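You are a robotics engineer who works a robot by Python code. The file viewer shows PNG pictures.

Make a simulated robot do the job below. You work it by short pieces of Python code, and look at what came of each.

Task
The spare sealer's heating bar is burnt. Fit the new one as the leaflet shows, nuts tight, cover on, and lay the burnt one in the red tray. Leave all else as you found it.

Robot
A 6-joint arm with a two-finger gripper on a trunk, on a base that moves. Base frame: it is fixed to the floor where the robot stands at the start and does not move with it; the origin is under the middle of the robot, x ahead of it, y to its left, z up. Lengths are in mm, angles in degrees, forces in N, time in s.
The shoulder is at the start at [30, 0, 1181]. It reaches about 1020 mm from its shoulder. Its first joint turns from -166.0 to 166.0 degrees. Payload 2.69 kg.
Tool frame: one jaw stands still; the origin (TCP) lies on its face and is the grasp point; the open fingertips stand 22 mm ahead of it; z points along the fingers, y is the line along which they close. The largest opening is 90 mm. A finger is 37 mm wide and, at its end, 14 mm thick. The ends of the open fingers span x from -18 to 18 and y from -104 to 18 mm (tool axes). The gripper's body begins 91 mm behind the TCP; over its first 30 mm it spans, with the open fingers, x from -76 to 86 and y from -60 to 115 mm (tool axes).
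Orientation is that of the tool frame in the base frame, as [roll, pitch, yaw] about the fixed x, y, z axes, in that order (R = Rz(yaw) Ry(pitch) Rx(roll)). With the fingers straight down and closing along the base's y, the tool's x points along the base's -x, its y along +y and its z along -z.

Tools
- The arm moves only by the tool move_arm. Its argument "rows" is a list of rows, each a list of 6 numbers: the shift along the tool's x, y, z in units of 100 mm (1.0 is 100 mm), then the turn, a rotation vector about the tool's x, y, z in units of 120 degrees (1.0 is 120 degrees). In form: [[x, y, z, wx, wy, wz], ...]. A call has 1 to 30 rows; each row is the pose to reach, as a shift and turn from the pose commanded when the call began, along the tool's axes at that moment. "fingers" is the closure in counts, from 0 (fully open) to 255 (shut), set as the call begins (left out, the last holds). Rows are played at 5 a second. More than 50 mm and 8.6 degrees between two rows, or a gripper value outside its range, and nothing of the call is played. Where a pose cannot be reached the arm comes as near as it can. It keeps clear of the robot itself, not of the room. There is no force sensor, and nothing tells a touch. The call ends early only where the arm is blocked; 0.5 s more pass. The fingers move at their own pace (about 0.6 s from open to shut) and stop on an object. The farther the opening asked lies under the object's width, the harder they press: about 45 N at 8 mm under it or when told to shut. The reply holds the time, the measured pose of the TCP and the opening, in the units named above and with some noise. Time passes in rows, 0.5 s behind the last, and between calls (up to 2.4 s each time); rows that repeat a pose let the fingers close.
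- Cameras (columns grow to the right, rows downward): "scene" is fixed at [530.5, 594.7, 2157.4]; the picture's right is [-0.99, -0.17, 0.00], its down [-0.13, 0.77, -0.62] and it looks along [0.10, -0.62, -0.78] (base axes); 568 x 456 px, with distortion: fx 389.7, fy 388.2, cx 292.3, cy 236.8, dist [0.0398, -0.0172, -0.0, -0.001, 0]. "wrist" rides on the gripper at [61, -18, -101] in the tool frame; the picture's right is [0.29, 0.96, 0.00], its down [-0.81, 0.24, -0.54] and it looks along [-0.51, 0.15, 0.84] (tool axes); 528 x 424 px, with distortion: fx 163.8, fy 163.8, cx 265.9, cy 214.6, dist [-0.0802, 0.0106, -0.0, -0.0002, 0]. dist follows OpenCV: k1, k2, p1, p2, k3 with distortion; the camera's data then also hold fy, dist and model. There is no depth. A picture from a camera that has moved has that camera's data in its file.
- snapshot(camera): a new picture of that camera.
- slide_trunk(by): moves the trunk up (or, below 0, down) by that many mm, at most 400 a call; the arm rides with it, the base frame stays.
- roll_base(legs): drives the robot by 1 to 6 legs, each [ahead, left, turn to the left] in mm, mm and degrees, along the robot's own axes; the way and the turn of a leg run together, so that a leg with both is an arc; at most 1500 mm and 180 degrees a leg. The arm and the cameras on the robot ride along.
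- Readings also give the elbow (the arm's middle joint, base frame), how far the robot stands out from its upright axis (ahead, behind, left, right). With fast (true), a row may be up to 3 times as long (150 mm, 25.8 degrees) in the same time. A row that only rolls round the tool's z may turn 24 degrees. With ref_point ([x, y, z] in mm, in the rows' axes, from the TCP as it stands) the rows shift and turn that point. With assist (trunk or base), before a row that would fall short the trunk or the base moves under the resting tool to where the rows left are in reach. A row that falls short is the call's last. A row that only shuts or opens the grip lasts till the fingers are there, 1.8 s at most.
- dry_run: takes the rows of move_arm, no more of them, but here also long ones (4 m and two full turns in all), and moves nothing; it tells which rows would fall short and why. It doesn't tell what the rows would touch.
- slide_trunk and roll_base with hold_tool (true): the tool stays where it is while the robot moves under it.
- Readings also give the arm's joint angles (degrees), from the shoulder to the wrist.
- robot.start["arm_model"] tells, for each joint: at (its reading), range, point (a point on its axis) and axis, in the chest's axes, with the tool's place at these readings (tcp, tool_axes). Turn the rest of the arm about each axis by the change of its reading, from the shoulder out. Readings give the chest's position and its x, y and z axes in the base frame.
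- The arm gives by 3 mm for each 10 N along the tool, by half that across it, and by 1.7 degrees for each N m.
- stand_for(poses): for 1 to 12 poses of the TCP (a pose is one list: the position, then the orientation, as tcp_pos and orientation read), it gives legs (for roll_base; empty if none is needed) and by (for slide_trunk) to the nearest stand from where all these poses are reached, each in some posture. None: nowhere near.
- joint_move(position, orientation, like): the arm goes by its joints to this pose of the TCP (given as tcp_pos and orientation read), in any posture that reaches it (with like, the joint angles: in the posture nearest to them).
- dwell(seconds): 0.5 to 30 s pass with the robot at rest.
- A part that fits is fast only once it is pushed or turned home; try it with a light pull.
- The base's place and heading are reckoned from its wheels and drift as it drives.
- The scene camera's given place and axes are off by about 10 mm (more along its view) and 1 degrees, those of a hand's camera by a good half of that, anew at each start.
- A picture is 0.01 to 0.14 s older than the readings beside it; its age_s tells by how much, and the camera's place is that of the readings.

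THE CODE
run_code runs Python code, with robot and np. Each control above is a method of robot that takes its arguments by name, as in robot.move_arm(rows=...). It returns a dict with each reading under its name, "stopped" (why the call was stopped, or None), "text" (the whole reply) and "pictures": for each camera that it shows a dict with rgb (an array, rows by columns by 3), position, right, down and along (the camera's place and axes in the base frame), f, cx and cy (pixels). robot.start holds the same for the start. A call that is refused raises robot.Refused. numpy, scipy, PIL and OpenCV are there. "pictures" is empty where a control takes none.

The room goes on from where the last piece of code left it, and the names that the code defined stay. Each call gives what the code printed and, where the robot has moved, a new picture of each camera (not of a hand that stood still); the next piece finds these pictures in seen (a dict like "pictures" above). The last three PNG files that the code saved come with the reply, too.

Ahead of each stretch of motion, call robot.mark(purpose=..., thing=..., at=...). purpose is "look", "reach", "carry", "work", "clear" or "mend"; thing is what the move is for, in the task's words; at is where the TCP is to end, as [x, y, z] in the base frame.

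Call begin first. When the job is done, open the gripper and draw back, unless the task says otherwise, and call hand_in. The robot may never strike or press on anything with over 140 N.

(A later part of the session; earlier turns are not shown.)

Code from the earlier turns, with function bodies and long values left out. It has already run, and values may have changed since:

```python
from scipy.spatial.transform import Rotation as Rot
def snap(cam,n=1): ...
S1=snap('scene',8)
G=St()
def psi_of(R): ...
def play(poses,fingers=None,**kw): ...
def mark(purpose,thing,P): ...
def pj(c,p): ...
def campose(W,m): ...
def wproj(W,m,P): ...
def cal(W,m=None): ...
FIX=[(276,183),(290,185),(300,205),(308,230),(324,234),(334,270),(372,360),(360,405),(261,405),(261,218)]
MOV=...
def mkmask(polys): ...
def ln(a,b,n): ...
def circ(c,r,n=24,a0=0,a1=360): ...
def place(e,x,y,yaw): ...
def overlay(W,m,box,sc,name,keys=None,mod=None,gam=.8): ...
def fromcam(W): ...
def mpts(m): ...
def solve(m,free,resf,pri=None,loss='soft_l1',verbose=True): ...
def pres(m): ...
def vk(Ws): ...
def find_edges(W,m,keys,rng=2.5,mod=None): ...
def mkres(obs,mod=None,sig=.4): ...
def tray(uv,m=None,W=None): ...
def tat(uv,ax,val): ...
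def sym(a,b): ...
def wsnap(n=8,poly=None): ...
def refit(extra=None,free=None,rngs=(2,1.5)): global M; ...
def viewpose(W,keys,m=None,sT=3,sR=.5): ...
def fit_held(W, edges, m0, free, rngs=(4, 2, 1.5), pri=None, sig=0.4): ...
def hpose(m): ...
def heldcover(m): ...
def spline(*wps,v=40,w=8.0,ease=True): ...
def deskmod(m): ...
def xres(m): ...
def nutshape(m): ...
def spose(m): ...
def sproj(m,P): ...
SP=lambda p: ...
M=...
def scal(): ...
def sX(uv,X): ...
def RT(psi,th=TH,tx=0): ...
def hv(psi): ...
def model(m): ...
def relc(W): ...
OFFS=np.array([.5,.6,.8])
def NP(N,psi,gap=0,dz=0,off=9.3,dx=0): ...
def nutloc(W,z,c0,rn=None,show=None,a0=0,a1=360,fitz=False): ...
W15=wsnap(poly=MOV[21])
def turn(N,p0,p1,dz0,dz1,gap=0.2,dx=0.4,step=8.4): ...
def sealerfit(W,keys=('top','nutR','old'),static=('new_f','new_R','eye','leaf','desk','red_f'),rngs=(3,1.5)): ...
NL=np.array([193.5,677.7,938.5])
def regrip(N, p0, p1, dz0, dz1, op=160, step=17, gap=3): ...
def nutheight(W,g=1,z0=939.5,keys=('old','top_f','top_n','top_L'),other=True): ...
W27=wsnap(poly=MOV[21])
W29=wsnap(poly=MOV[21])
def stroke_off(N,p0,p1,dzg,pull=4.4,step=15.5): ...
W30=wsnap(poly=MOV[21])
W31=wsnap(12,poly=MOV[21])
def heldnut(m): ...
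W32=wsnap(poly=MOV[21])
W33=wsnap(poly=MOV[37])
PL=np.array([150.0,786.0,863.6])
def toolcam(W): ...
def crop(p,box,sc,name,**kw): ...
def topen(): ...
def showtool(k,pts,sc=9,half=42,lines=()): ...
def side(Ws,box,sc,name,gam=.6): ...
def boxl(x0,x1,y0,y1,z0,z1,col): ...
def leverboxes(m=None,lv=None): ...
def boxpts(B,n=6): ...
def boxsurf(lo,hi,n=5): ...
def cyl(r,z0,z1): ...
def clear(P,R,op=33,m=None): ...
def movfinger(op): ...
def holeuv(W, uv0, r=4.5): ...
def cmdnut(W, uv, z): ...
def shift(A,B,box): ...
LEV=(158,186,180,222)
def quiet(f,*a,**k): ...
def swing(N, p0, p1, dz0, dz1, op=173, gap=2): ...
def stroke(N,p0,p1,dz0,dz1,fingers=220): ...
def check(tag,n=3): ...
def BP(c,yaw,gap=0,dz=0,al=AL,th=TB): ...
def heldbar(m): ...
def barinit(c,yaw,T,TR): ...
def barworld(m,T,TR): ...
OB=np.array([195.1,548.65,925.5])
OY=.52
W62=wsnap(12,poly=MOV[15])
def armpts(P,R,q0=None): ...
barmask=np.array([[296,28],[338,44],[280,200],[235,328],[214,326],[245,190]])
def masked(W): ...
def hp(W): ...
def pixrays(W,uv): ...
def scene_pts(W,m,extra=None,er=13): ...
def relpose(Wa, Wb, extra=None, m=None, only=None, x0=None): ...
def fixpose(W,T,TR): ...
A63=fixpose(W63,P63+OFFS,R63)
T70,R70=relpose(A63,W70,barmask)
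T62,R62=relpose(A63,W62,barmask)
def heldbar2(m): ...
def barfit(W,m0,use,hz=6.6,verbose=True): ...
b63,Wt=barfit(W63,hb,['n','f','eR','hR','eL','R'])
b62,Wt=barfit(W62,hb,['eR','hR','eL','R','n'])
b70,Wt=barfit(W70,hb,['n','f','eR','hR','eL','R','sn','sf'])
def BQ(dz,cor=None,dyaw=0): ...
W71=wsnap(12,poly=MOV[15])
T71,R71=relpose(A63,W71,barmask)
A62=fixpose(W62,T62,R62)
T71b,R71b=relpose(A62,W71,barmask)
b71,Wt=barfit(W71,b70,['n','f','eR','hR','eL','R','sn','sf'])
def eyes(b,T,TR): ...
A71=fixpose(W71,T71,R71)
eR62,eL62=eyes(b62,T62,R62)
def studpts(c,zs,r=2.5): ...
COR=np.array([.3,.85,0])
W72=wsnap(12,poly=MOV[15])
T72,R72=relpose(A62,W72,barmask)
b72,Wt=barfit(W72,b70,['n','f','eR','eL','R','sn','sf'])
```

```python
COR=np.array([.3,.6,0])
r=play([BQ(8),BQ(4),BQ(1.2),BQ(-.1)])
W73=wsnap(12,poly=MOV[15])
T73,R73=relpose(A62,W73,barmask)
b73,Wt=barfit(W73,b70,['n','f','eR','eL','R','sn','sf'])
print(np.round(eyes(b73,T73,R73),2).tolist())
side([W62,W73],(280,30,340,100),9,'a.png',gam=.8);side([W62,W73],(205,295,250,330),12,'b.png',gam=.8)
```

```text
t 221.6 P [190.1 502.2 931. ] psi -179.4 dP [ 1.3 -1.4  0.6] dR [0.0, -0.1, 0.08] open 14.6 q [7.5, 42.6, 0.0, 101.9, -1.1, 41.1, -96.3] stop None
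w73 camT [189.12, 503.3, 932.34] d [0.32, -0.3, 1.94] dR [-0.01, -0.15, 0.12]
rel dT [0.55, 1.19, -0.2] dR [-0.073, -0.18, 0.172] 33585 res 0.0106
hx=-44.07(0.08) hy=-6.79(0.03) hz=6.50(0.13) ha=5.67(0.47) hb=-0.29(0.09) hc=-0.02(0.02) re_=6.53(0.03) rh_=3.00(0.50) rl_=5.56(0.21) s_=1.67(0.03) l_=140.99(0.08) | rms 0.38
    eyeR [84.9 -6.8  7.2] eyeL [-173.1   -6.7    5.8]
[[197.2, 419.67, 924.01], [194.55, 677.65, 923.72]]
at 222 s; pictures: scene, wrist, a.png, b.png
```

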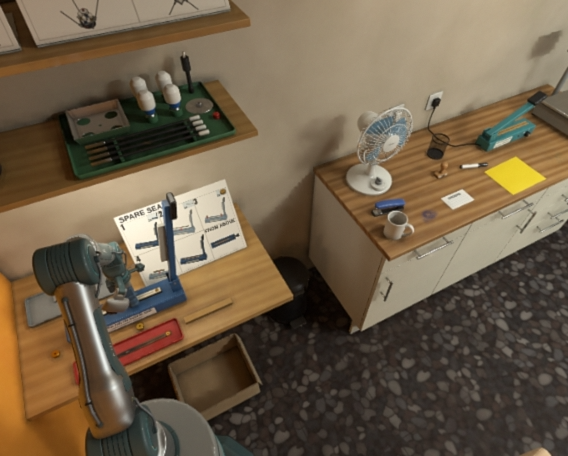

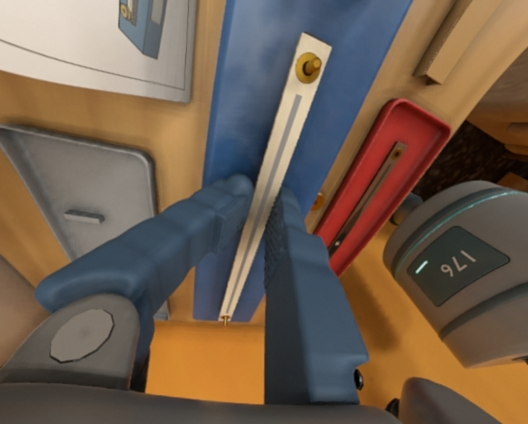

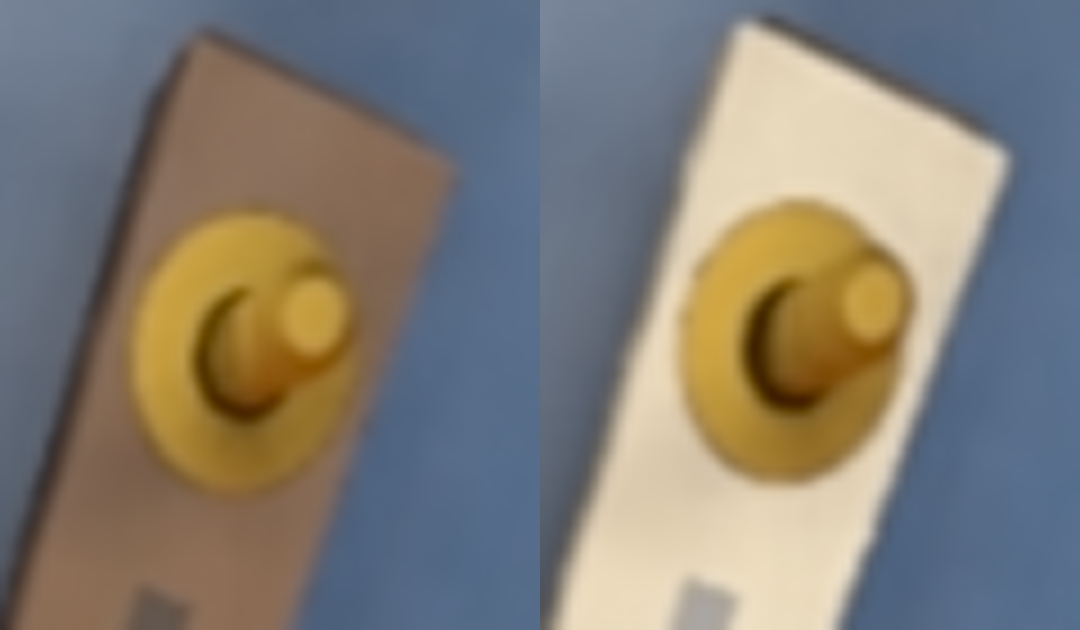

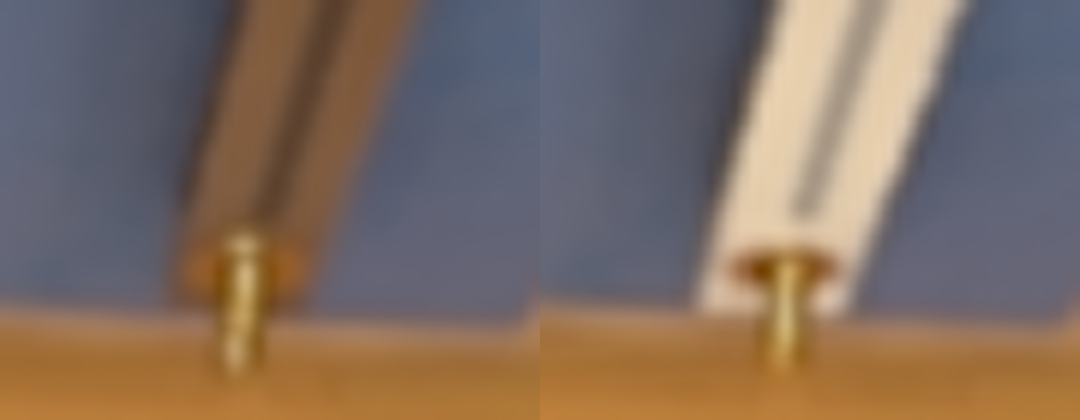

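```python
P0=G.P.copy();R0_=G.R
mark('clear','new heating bar on the studs',P0+[-2,0,26])
play([(P0,R0_),(P0+[-.3,0,.3],R0_),(P0+[-1.5,0,1.5],R0_),(P0+[-2.5,0,10],R0_),(P0+[-3,3,27],R0_)],fingers=160)
W74=wsnap(6,poly=MOV[32]);crop(W74,(150,0,420,340),3,'w0.png')
Ph,Rh=NP(PL,225,4,26,dx=.4)
mark('reach','left nut',NP(PL,225,.2,.7,dx=.4)[0])
ps=spline(((178,570,974),RT(190,7),42),((158,690,972),RT(210,9),42),(Ph+[2,-8,45],RT(223,9),38),(Ph,Rh,18))
print(len(ps),np.round([p[0] for p in ps],0).tolist())
r=play(ps)
W75=wsnap(8,poly=MOV[32]);S=snap('scene',3)
crop(W75,(0,0,528,424),2,'w.png');crop(S,(20,200,280,400),4,'s.png')
```

```text
t 223.3 P [188.2 506.6 956.8] psi -179.4 dP [ 2.4 -0.  -0.6] dR [0.0, -0.1, 0.08] open 33.2 q [7.2, 39.7, 0.0, 102.5, -1.1, 43.5, -96.1] stop None
w74 camT [186.85, 508.2, 956.53] d [1.04, 1.6, -0.87] dR [-0.05, -0.1, 0.15]
10 [[181.0, 544.0, 970.0], [176.0, 581.0, 974.0], [170.0, 620.0, 974.0], [164.0, 659.0, 973.0], [157.0, 696.0, 972.0], [149.0, 736.0, 962.0], [143.0, 765.0, 946.0], [141.0, 771.0, 932.0], [141.0, 775.0, 916.0], [140.0, 776.0, 898.0]]
t 226.5 P [141.  775.1 897.5] psi -135.3 dP [ 0.6 -0.7 -0.3] dR [-0.07, -0.07, -0.3] open 33.2 q [-24.0, 46.6, 0.0, 101.4, -4.9, 40.4, -105.9] stop None
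w75 camT [141.42, 776.11, 897.91] d [1.04, 0.39, 0.11] dR [-0.01, -0.16, -0.18]
at 227 s; pictures: scene, wrist, w0.png, w.png, s.png
```

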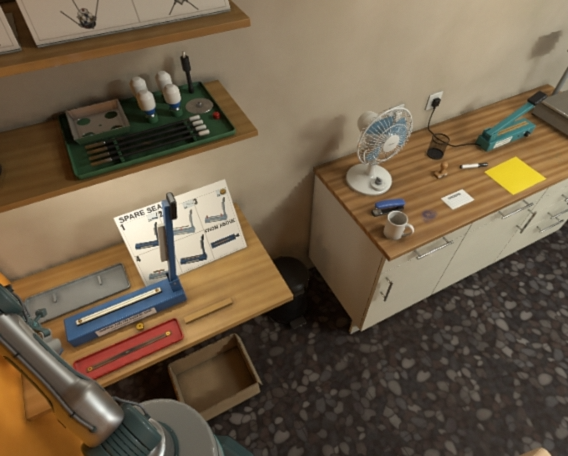

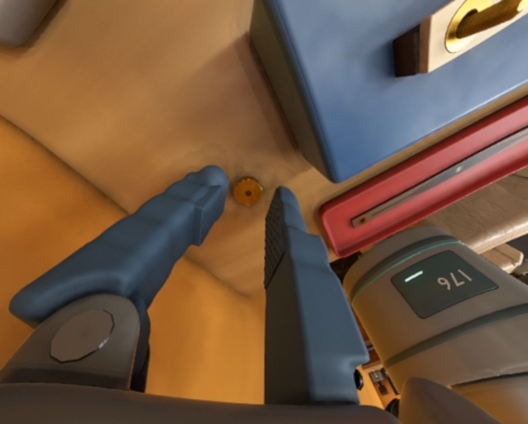

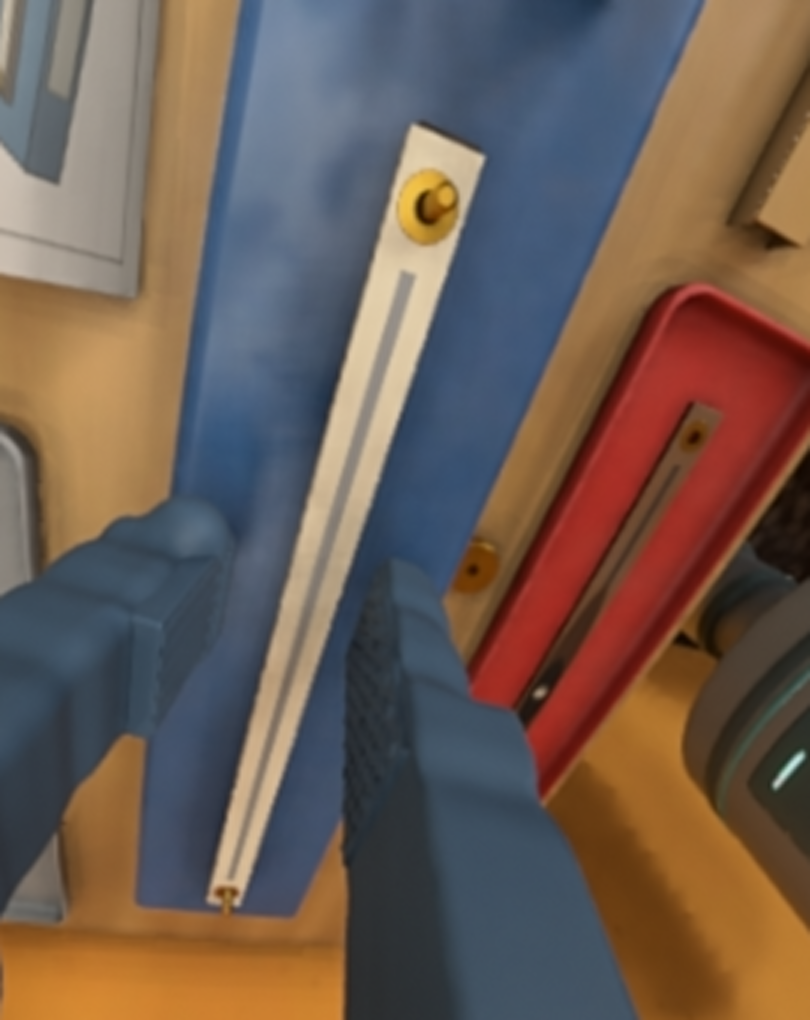

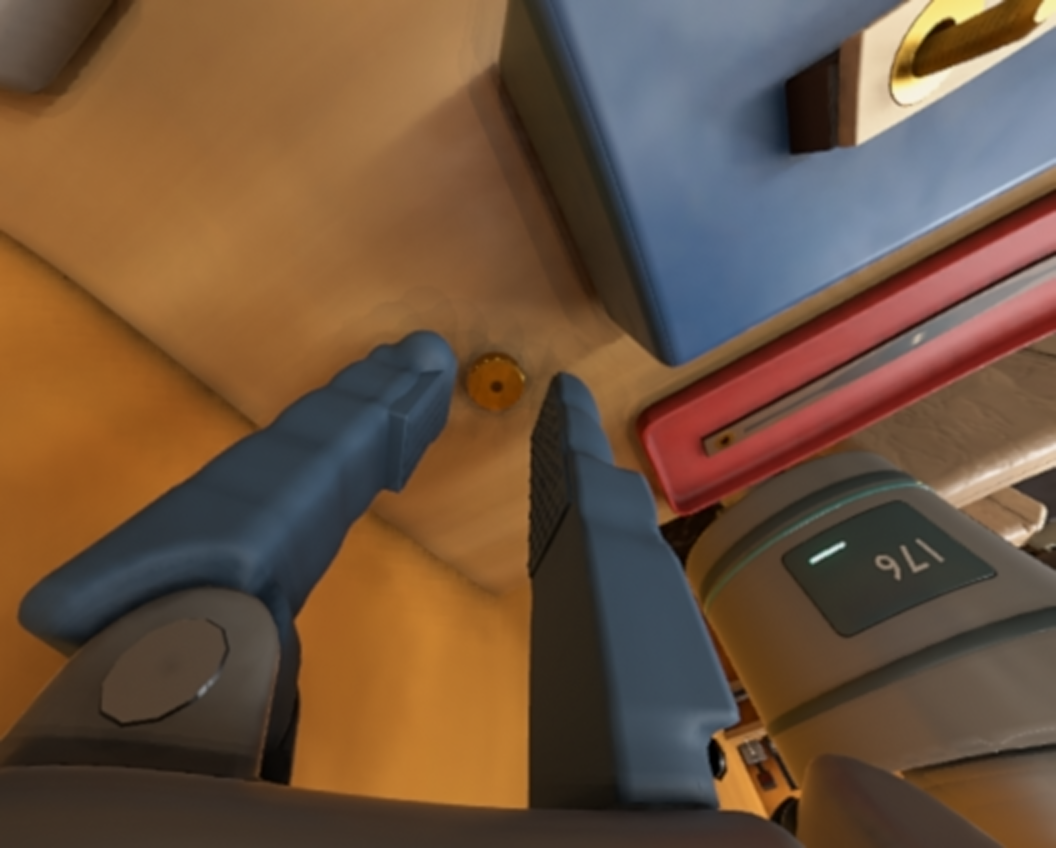

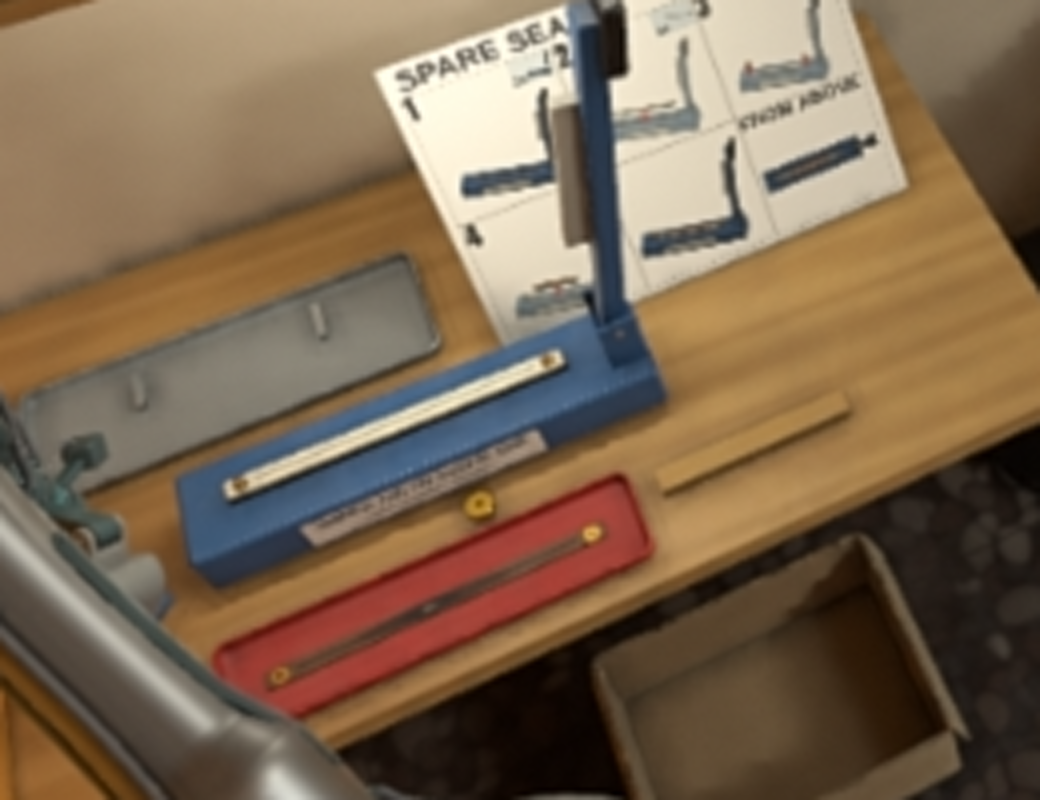

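```python
uv=holeuv(W75,(248,193),r=4);print(uv,cmdnut(W75,uv,863.6),cmdnut(W75,uv,862.6))
side([W75,W33],(225,170,285,230),9,'a.png',gam=.7)
print(W33['T'],psi_of(W33['TR']),W32['T'])
for n in range(13,34):
    W=globals().get('W%d'%n)
    if W is not None: print(n,np.round(W['T'],1),round(psi_of(W['TR'])),W['open'])
```

```text
[247.9 192.9] [148.  787.3 863.6] [147.5 787.6 862.6]
[143.8 777.4 872.7] -124.84643314224869 [143.5 777.4 872.9]
13 [ 151.3  610.8 1020.3] 25 36.8
14 [199.8 668.4 968. ] -55 36.8
15 [200.  670.6 947.6] -52 22.5
16 [196.8 687.9 946.8] 73 22.5
17 [192.7 667.7 947.9] -90 22.5
18 [192.7 667.8 947.9] -90 22.5
19 [198.8 671.6 947.6] -50 21.1
20 [190.7 686.5 948.1] 110 21.1
21 [195.3 667.9 948.7] -82 21.0
22 [200.6 670.8 949.5] -50 22.1
23 [191.  686.3 949.6] 110 20.6
24 [194.3 668.9 951.7] -82 20.6
25 [194.3 668.9 951.7] -82 20.6
26 [194.3 668.9 951.7] -82 20.6
27 [201.3 670.9 949.2] -50 22.3
28 [190.1 687.3 949.9] 110 21.4
29 [195.3 668.9 949.7] -82 21.4
30 [195.8 668.5 952.3] -82 21.2
31 [193.8 668.1 976.9] -82 21.2
32 [143.5 777.4 872.9] -125 21.2
33 [143.8 777.4 872.7] -125 34.8
at 227 s; pictures: a.png
```

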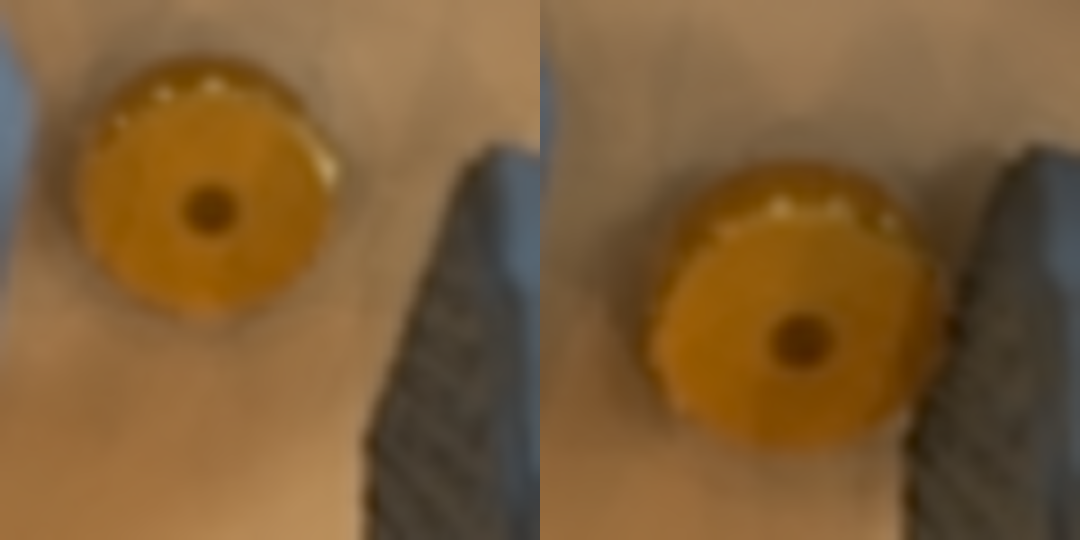

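```python
PL2=np.array([148.3,787.1,863.6])
r=play([NP(PL2,225,4,14,dx=.4),NP(PL2,225,3.2,4,dx=.4),NP(PL2,225,1.6,1.0,dx=.4),NP(PL2,225,.4,.6,dx=.4)])
W76=wsnap(8,poly=MOV[32]);uv=holeuv(W76,(254.5,208));print(uv,cmdnut(W76,uv,863.6))
side([W76,W33,W32],(230,180,285,232),7,'a.png',gam=.7)
```

```text
t 227.4 P [141.5 778.3 873.9] psi -135.3 dP [ 0.2 -1.   1.5] dR [0.07, -0.07, -0.3] open 32.6 q [-24.2, 49.4, 0.0, 100.5, -5.0, 38.4, -105.4] stop None
w76 camT [140.54, 778.42, 873.83] d [-0.68, -0.94, 1.43] dR [0.0, -0.15, -0.29]
[252.8 206.9] [149.2 788.2 863.6]
at 227 s; pictures: scene, wrist, a.png
```

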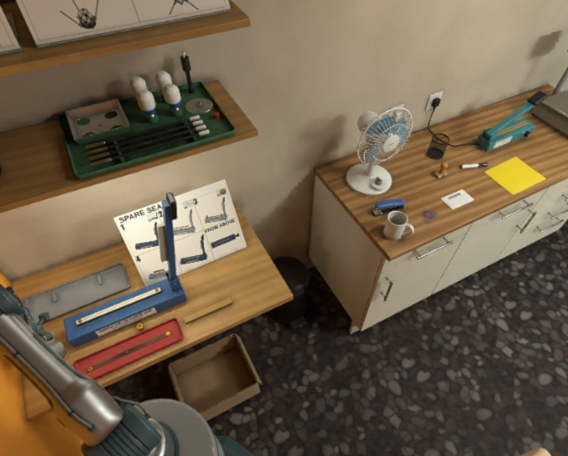

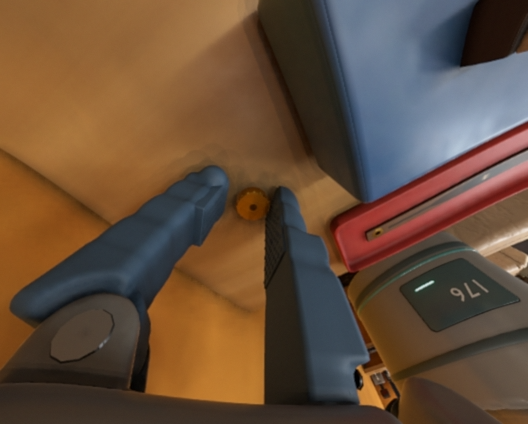

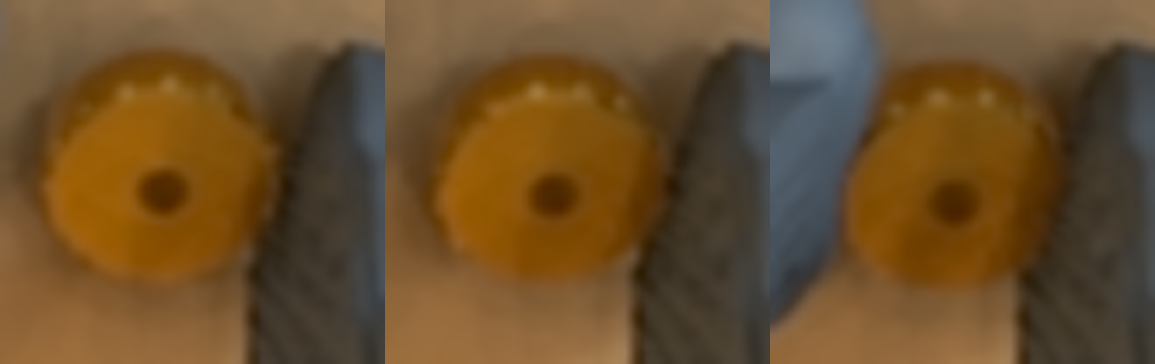

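```python
PL2=np.array([149.1,788.0,863.6])
Pg,Rg=NP(PL2,225,.1,.5,dx=.4)
r=play([(Pg,Rg),(Pg,Rg)],fingers=220)
W77=wsnap(6,poly=MOV[21]);uv=holeuv(W77,(255.5,208));print(uv,cmdnut(W77,uv,863.6))
if 19.5<r['opening']<23.5 and np.hypot(*(uv-(255.6,208)))<2:
    mark('carry','left nut onto its stud',NP(NL,278,.2,3.6,dx=.4)[0])
    Ph,Rh=NP(NL,278,.2,19,dx=.4)
    ps=spline((Pg+[0,0,14],Rg,14),(Pg+[6,-6,62],RT(236),36),((172,728,972),RT(258),38),(Ph+[-2,6,7],RT(276),32),(Ph,Rh,9))
    print(len(ps),np.round([p[0] for p in ps],0).tolist())
    r=play(ps)
    W78=wsnap(12,poly=MOV[21]);uv=holeuv(W78,(255.5,208));print(uv)
    side([W77,W78],(225,170,290,250),8,'a.png',gam=.7)
```

```text
t 228.0 P [143.1 779.9 872.2] psi -134.8 dP [ 0.9 -0.6 -0.1] dR [0.07, -0.21, 0.2] open 21.6 q [-24.4, 49.6, 0.0, 100.1, -5.1, 38.5, -105.8] stop None
w77 camT [143.86, 780.89, 872.06] d [1.63, 0.42, -0.24] dR [-0.06, -0.27, 0.3]
[255.9 207.6] [148.5 787.7 863.6]
9 [[142.0, 780.0, 885.0], [145.0, 778.0, 918.0], [151.0, 771.0, 943.0], [159.0, 756.0, 960.0], [168.0, 737.0, 970.0], [177.0, 716.0, 972.0], [187.0, 689.0, 973.0], [193.0, 673.0, 973.0], [195.0, 668.0, 966.0]]
t 230.2 P [195.7 667.3 964.8] psi -82.0 dP [ 1.  -0.5 -0.9] dR [0.1, 0.01, 0.0] open 21.6 q [-13.6, 38.2, 0.0, 104.2, -14.1, 39.2, -162.4] stop None
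w78 camT [194.7, 667.73, 965.79] d [-0.02, -0.01, 0.09] dR [0.18, -0.08, 0.09]
[255.1 207.9]
at 230 s; pictures: scene, wrist, a.png
```

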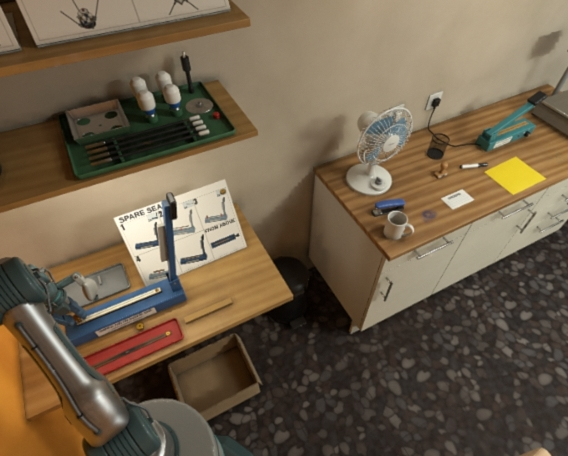

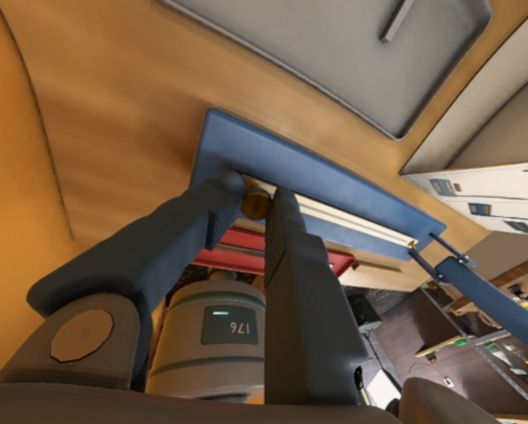

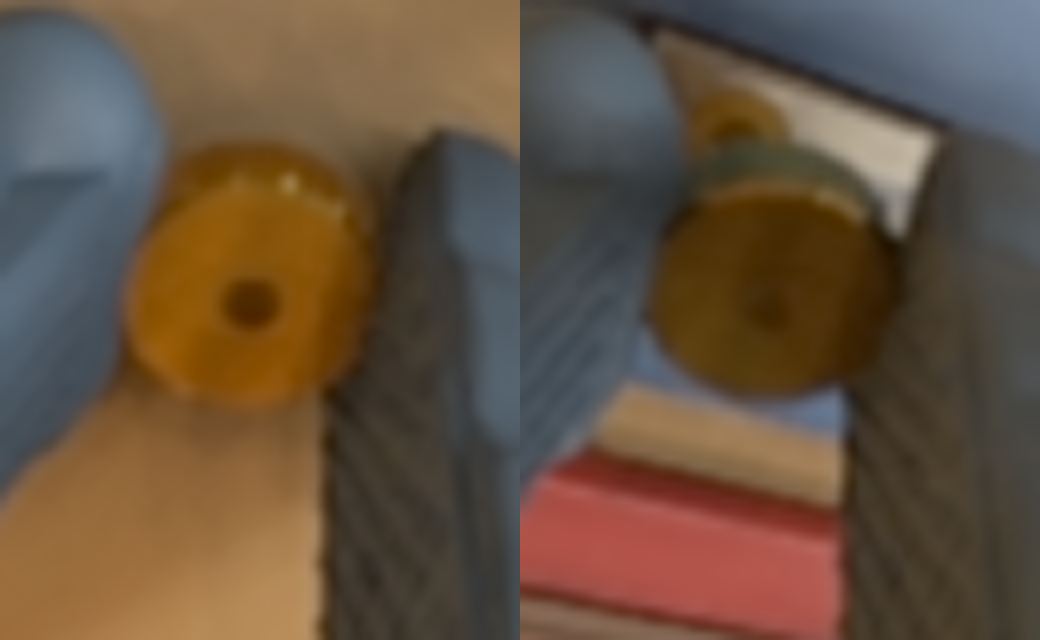

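```python
W78['mask']=mkmask([FIX,MOV[21]])
nutmask=np.array([[236,182],[280,182],[280,228],[236,228]])
P78,R78=G.P+OFFS,G.R
A78=fixpose(W78,P78,R78)
def nutaxis(W,T,TR,uv=None,hz=7.3):
    uv=holeuv(W,(255.5,208)) if uv is None else uv
    o,d=tray(uv);n=RT(0).T@[0,0,1.]
    X=o+d*(hz-o[2])/d[2];return T+TR@X,uv
print('now',nutaxis(W78,P78,R78),nutaxis(W77,P78,R78))
for n in (17,21,24,29,30,31):
    W=globals()['W%d'%n];T,TR=relpose(A78,W,nutmask);print(n,np.round(T,2),[np.round(a,2) for a in nutaxis(W,T,TR)])
# eyelet seen directly
mod=lambda m:dict(e=circ([m['ux'],m['uy'],m['uz']],6.4,48),f=ln([m['ux']+7.9,m['uy']-40,m['uz']],[m['ux']+7.9-.4,m['uy']+8,m['uz']],20))
crop(A78,(235,168,280,215),18,'a.png',gam=.6,pts=wproj(A78,M,np.vstack([circ([NL[0],NL[1],925.5],6.4,24)[0],circ([NL[0],NL[1],925.5],3,12)[0]])))
```

```text
now (array([193.3, 677.6, 957.6]), array([255.1, 207.9])) (array([193.8, 677.2, 957.7]), array([255.9, 207.6]))
rel dT [-1.38, 2.39, -15.0] dR [0.34, -0.232, -7.897] 34554 res 0.0300
17 [193.8 670.7 951.5] [array([193.2, 680.3, 942.6]), array([255. , 207.9])]
rel dT [0.04, 2.43, -14.17] dR [0.185, -0.024, 0.256] 34554 res 0.0192
21 [195.3 670.8 952.3] [array([193.6, 679.7, 943.5]), array([255.7, 207.8])]
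rel dT [-0.03, 2.05, -13.38] dR [0.13, -0.189, 0.047] 34554 res 0.0184
24 [195.2 670.4 953.1] [array([193.8, 679.5, 944.3]), array([255.6, 207.5])]
rel dT [-0.22, 2.24, -13.62] dR [0.316, -0.086, 0.194] 34554 res 0.0184
29 [195.  670.6 952.9] [array([193.2, 679.6, 944.1]), array([255.5, 207.9])]
rel dT [0.35, 1.71, -10.34] dR [-0.008, 0.172, 0.175] 34554 res 0.0173
30 [195.6 670.1 956.2] [array([193.3, 679.1, 947.3]), array([255.2, 208.3])]
rel dT [0.11, -0.25, 12.45] dR [-0.027, 0.322, -0.098] 34554 res 0.0155
31 [195.3 668.1 979. ] [array([193.4, 677.5, 970. ]), array([254.9, 207.8])]
at 230 s; pictures: a.png
```

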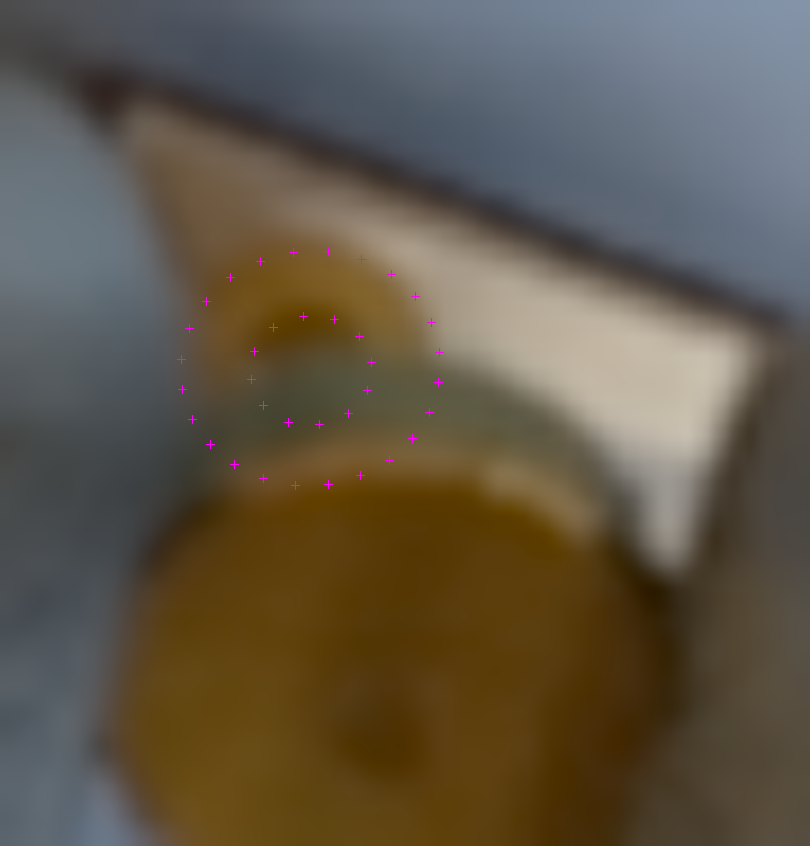

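```python
def mod2(m):
    E=model(m);S_=lambda e:place(e,m['sx'],m['sy'],m['syaw'])
    return E
for n in (78,21,24,29,30,31):
    W=globals()['W%d'%n];m_=quiet(viewpose,W,['top','old','red_f','red_R','red_n','desk','leaf_b']);k=W['key']
    T=W['T']+[m_[k+a] for a in('tx','ty','tz')];TR=Rot.from_rotvec(np.radians([m_[k+a] for a in('rx','ry','rz')])).as_matrix()@W['TR']
    print(n,'vis',np.round(T,2),'cam',np.round(W['T'],1),'read',np.round(W['Tr'],1),np.round(nutaxis(W,T,TR)[0],2))
    if n==78: overlay(W,m_,(130,60,500,330),3,'o.png',keys=['top','old','red','desk','leaf'],gam=.7)
side([W31,W78,W30],(190,100,300,230),4,'a.png',gam=.6)
```

```text
78 vis [193.6 668.4 965.3] cam [194.7 667.7 965.8] read [195.7 667.3 964.8] [191.8 677.7 956.4]
21 vis [194.1 669.3 948.4] cam [195.3 667.9 948.7] read [194.1 669.  950.6] [192.5 678.2 939.6]
24 vis [194.  669.4 949.5] cam [194.3 668.9 951.7] read [195.  667.6 950.3] [192.6 678.5 940.7]
29 vis [193.8 669.2 949.1] cam [195.3 668.9 949.7] read [195.1 667.4 949.6] [192.1 678.2 940.3]
30 vis [194.3 668.7 952.3] cam [195.8 668.5 952.3] read [195.4 667.4 953.9] [192.  677.8 943.4]
31 vis [193.6 667.9 975.6] cam [193.8 668.1 976.9] read [193.2 667.9 976.3] [191.7 677.3 966.7]
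at 230 s; pictures: o.png, a.png
```

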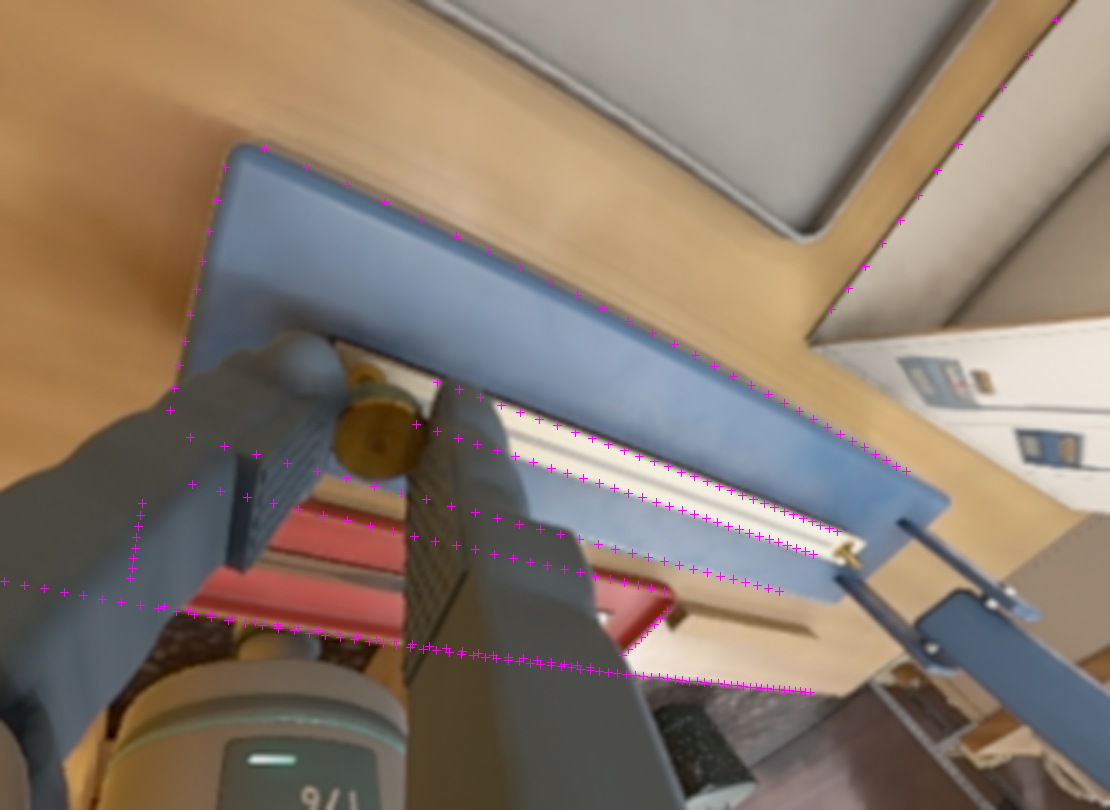

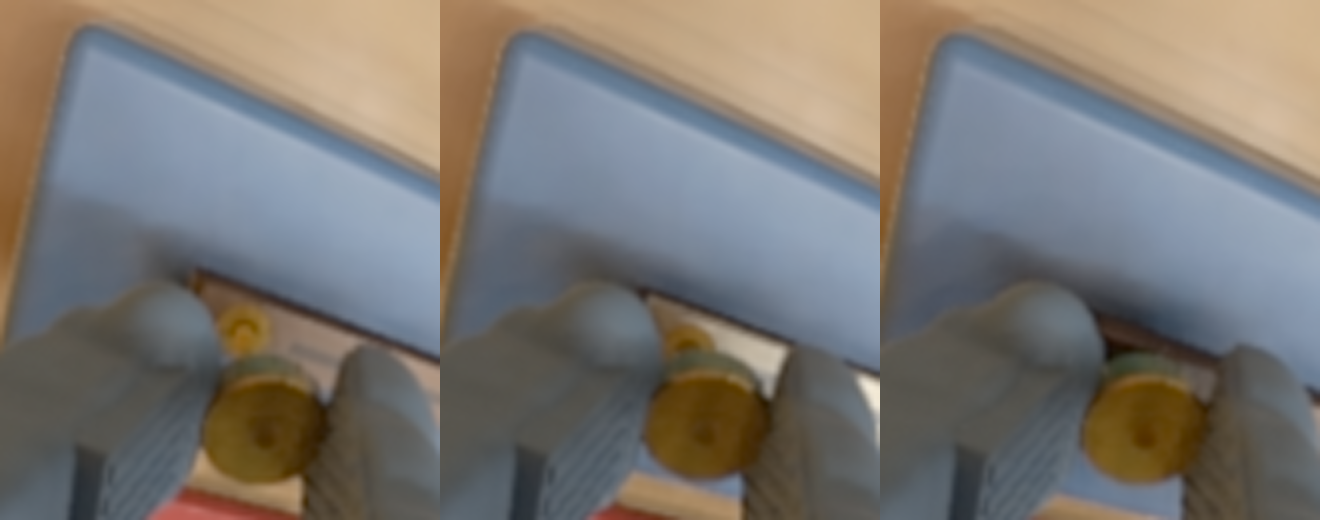

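```python
NL2=NL+[.45,.5,0]
r=play([NP(NL2,278,.2,dz,dx=.4) for dz in(14,11,8.5,6,4,2.8)])
W79=wsnap(12,poly=MOV[21])
def vis(W,keys=('top','old','red_f','red_R','red_n','desk','leaf_b')):
    m_=quiet(viewpose,W,list(keys));k=W['key']
    T=W['T']+[m_[k+a] for a in('tx','ty','tz')];TR=Rot.from_rotvec(np.radians([m_[k+a] for a in('rx','ry','rz')])).as_matrix()@W['TR']
    n,uv=nutaxis(W,T,TR);print(k,'vis',np.round(T,2),'cmd',np.round(G.P,1),'nut',np.round(n,2),'bore',np.round(uv,2));return T,TR
vis(W79)
side([W30,W79,W29],(225,165,290,235),6,'a.png',gam=.6)
```

```text
t 231.6 P [194.7 667.9 949.8] psi -82.1 dP [-0.5 -0.3  0.3] dR [0.38, 0.15, -0.1] open 21.6 q [-13.6, 39.9, 0.0, 104.1, -14.1, 37.8, -162.1] stop None
w79 camT [193.69, 668.49, 950.0] d [-1.48, 0.25, 0.5] dR [0.34, 0.16, 0.01]
w79 vis [193.  668.8 949.7] cmd [195.2 668.2 949.5] nut [191.6 677.9 941. ] bore [255.7 207.5]
at 232 s; pictures: scene, wrist, a.png
```

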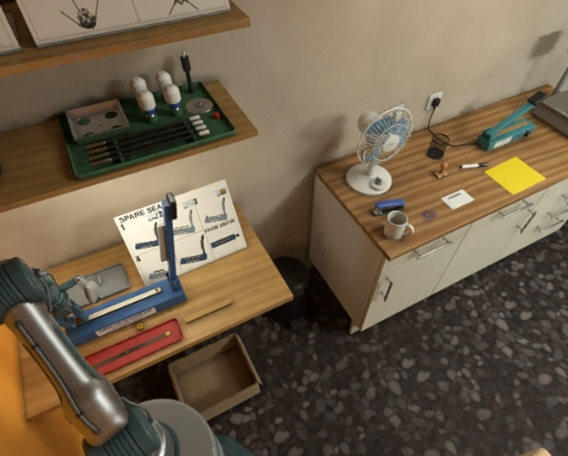

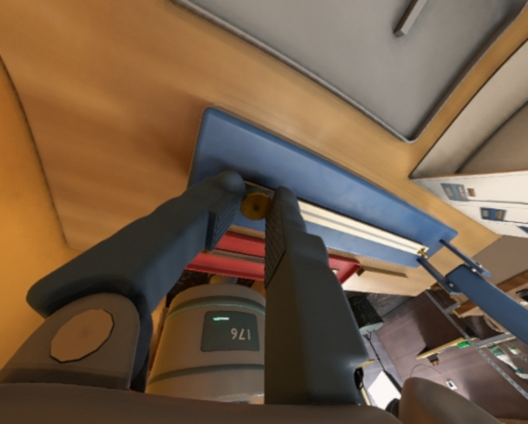

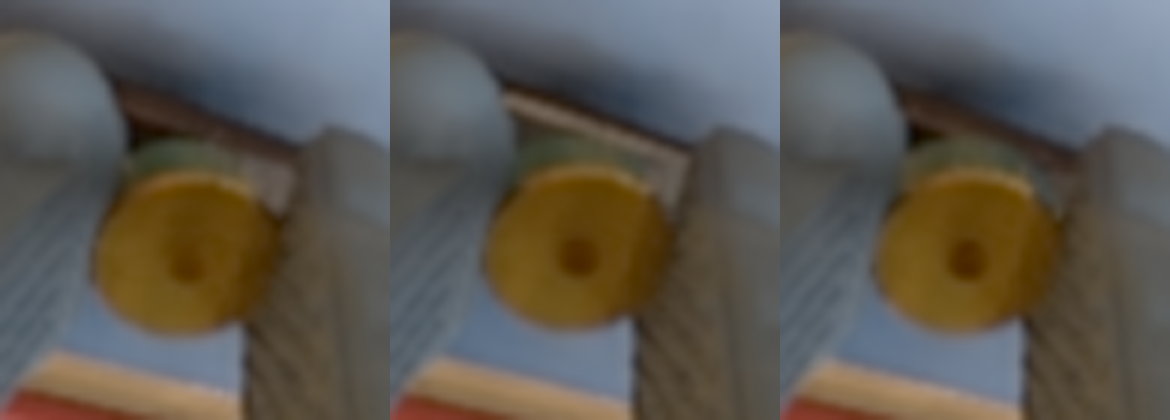

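```python
mark('work','left nut, screw down clockwise',NP(NL,-50,.2,1.6,dx=.4)[0])
r=play([NP(NL2,278,.2,2.2,dx=.4),NP(NL,272,.2,2.1,dx=.4)]+turn(NL,272,-42,2.1,1.5,step=15.5)+[NP(NL,-50,.2,1.5,dx=.4)],fast=True)
TL=328
W80=wsnap(10,poly=MOV[21]);vis(W80)
for n in (15,19,22,27): vis(globals()['W%d'%n])
for n in (15,19,22,27,80): nutheight(globals()['W%d'%n],1,other=False)
S=snap('scene',2);print(shift(S1,S,LEV))
side([W15,W27,W80],(225,165,290,235),6,'a.png',gam=.6)
```

```text
t 236.8 P [197.2 669.9 950.4] psi -49.8 dP [-2.2 -0.2  2.2] dR [0.02, 0.28, 0.2] open 21.6 q [-13.4, 38.7, 0.0, 106.9, -15.3, 31.5, 167.0] stop None
w80 camT [198.88, 670.91, 948.08] d [-0.54, 0.83, -0.12] dR [0.15, 0.35, 0.09]
w80 vis [199.  670.2 948.7] cmd [199.4 670.1 948.2] nut [193.1 676.9 939.9] bore [256.1 207.4]
w15 vis [199.5 670.  946.4] cmd [199.4 670.1 948.2] nut [192.9 676.8 937.5] bore [255.  208.3]
w19 vis [199.4 670.7 947.7] cmd [199.4 670.1 948.2] nut [193.2 677.1 938.8] bore [255.8 208.1]
w22 vis [199.7 670.3 947.9] cmd [199.4 670.1 948.2] nut [193.1 676.9 939. ] bore [255.2 208.1]
w27 vis [200.2 670.5 947.9] cmd [199.4 670.1 948.2] nut [192.9 676.5 939. ] bore [255. 209.]
w15 psi -52 nut z 939.31 hand z 946.94 in tool [0.25, -10.86, 6.0] view [-0.82, -0.83, -0.7, -0.03, -0.09, -0.01] 65 0.52
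w19 psi -50 nut z 940.37 hand z 948.57 in tool [0.26, -10.25, 6.64] view [0.2, -1.11, 0.99, -0.07, -0.11, -0.06] 65 0.54
w22 psi -50 nut z 941.06 hand z 948.84 in tool [0.25, -10.72, 6.14] view [-1.26, -0.71, -0.64, -0.12, -0.02, -0.05] 64 0.5
w27 psi -50 nut z 941.37 hand z 948.39 in tool [-0.12, -10.8, 5.4] view [-1.51, -0.75, -0.78, -0.05, -0.05, -0.05] 65 0.52
w80 psi -50 nut z 941.79 hand z 949.39 in tool [1.16, -10.26, 6.1] view [-0.42, -1.03, 1.31, -0.11, -0.14, 0.2] 65 0.57
([-0.04, 0.0], 0.999)
at 237 s; pictures: scene, wrist, a.png
```

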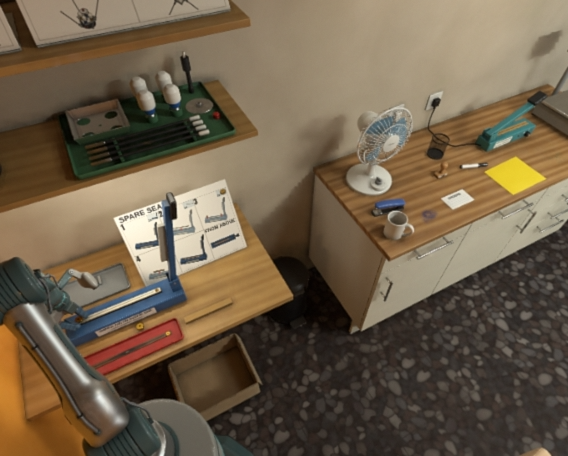

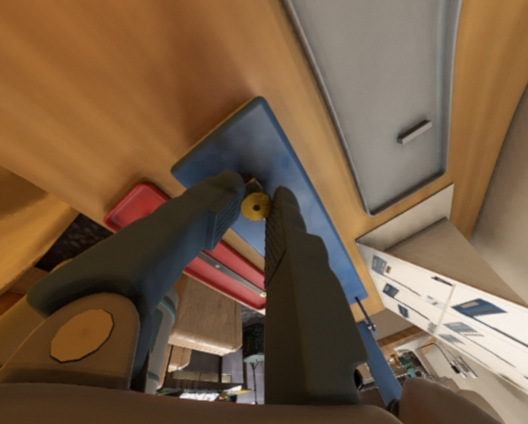

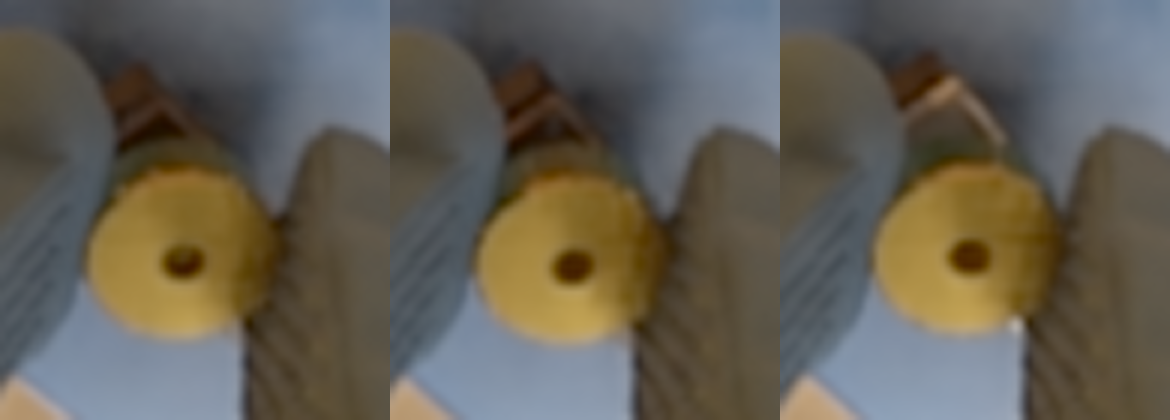

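```python
def tight_stroke(N,p0,p1,dz0,dz1):
    n=int(np.ceil(abs(p1-p0-0)/15.5))
    return play([NP(N,p0-6,.2,dz0-.2,dx=.4)]+turn(N,p0-6,p1+7,dz0-.3,dz1,step=16)+[NP(N,p1,.2,dz1,dx=.4)],fast=True)
regrip(NL,-50,278,1.9,2.5)
W81=wsnap(6,poly=MOV[21]);vis(W81)
r=tight_stroke(NL,278,-50,2.4,1.3);TL+=328
W82=wsnap(10,poly=MOV[21]);vis(W82);nutheight(W82,1,other=False)
S=snap('scene',2);print(shift(S1,S,LEV))
side([W15,W80,W82],(225,165,290,235),6,'a.png',gam=.6)
```

```text
t 242.4 P [194.7 667.  949.3] psi -82.1 dP [-0.  -0.7  0.1] dR [-0.18, -0.13, -0.1] open 33.4 q [-13.7, 39.9, 0.0, 104.1, -15.1, 37.7, -161.2] stop None
t 243.6 P [195.1 668.  949.4] psi -82.2 dP [0.3 0.3 0.2] dR [-0.18, -0.13, -0.2] open 22.4 q [-13.8, 39.9, 0.0, 104.1, -15.1, 37.7, -161.2] stop None
w81 camT [195.38, 667.77, 949.4] d [0.66, 0.02, 0.2] dR [-0.17, -0.04, -0.06]
w81 vis [194.  668.6 949. ] cmd [194.7 667.7 949.2] nut [191.8 677.9 940. ] bore [254.8 208.3]
t 248.4 P [199.6 670.9 949.2] psi -49.9 dP [0.1 0.8 1.2] dR [0.17, 0.27, 0.1] open 21.4 q [-13.4, 38.7, 0.0, 106.9, -15.3, 31.4, 167.2] stop None
w82 camT [200.33, 671.91, 949.32] d [0.91, 1.83, 1.32] dR [0.17, 0.25, -0.04]
w82 vis [200.2 671.3 948.3] cmd [199.4 670.1 948. ] nut [193.3 677.  939.5] bore [255.6 209.2]
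w82 psi -50 nut z 941.08 hand z 948.90 in tool [-0.56, -10.29, 6.31] view [-0.62, -0.98, -0.42, -0.03, -0.18, 0.01] 64 0.69
([-0.02, 0.03], 1.0)
at 248 s; pictures: scene, wrist, a.png
```

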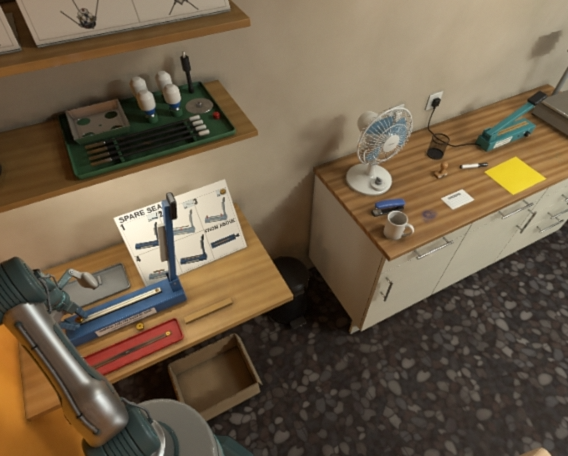

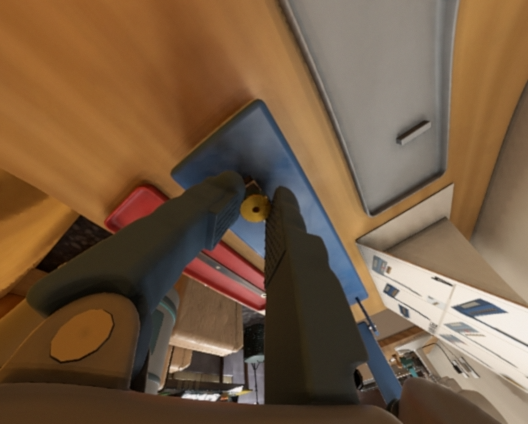

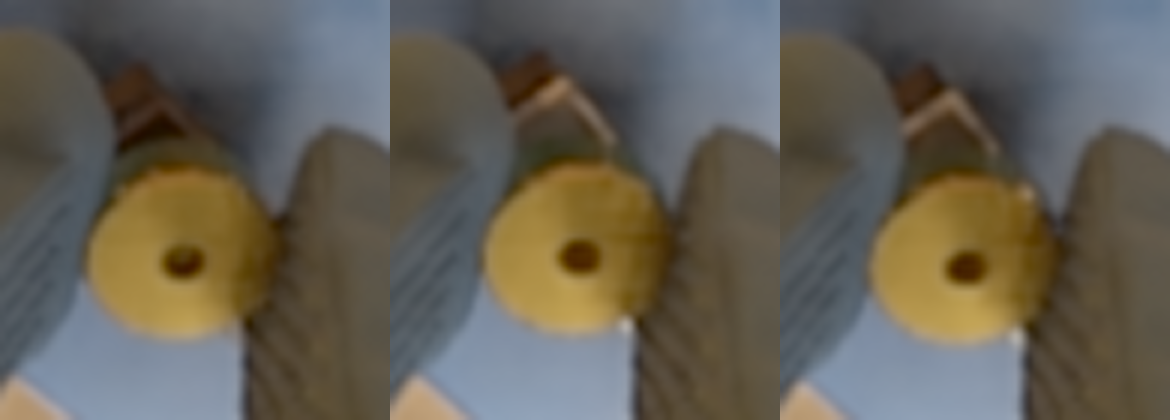

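```python
regrip(NL,-50,278,1.5,1.8)
r=tight_stroke(NL,278,-50,1.8,0.9);TL+=328
W83=wsnap(10,poly=MOV[21]);vis(W83);nutheight(W83,1,other=False)
S=snap('scene',2);print(shift(S1,S,LEV),TL)
side([W15,W82,W83],(225,165,290,235),6,'a.png',gam=.6)
```

```text
t 253.8 P [195.4 665.9 949.1] psi -81.7 dP [ 0.6 -1.8  0.6] dR [-0.16, 0.38, 0.2] open 33.1 q [-13.5, 40.1, 0.0, 103.9, -14.7, 38.2, -162.0] stop None
t 254.4 P [195.2 666.9 948. ] psi -82.0 dP [ 0.5 -0.8 -0.5] dR [-0.0, -0.0, -0.0] open 22.4 q [-13.6, 40.0, 0.0, 104.1, -14.8, 37.6, -161.6] stop None
t 259.4 P [200.7 672.1 948.7] psi -50.4 dP [1.3 2.  1.1] dR [0.36, 0.04, -0.4] open 21.0 q [-13.4, 38.7, 0.0, 107.1, -15.4, 31.0, 167.7] stop None
w83 camT [201.4, 672.15, 946.78] d [1.98, 2.07, -0.82] dR [0.28, -0.02, -0.33]
w83 vis [200.2 671.3 947.4] cmd [199.4 670.1 947.6] nut [193.1 676.9 938.7] bore [255.4 209.5]
w83 psi -50 nut z 940.54 hand z 948.31 in tool [-0.74, -10.28, 6.26] view [-1.6, -1.14, 1.54, -0.08, -0.01, 0.0] 64 0.61
([-0.01, 0.03], 1.0) 984
at 259 s; pictures: scene, wrist, a.png
```

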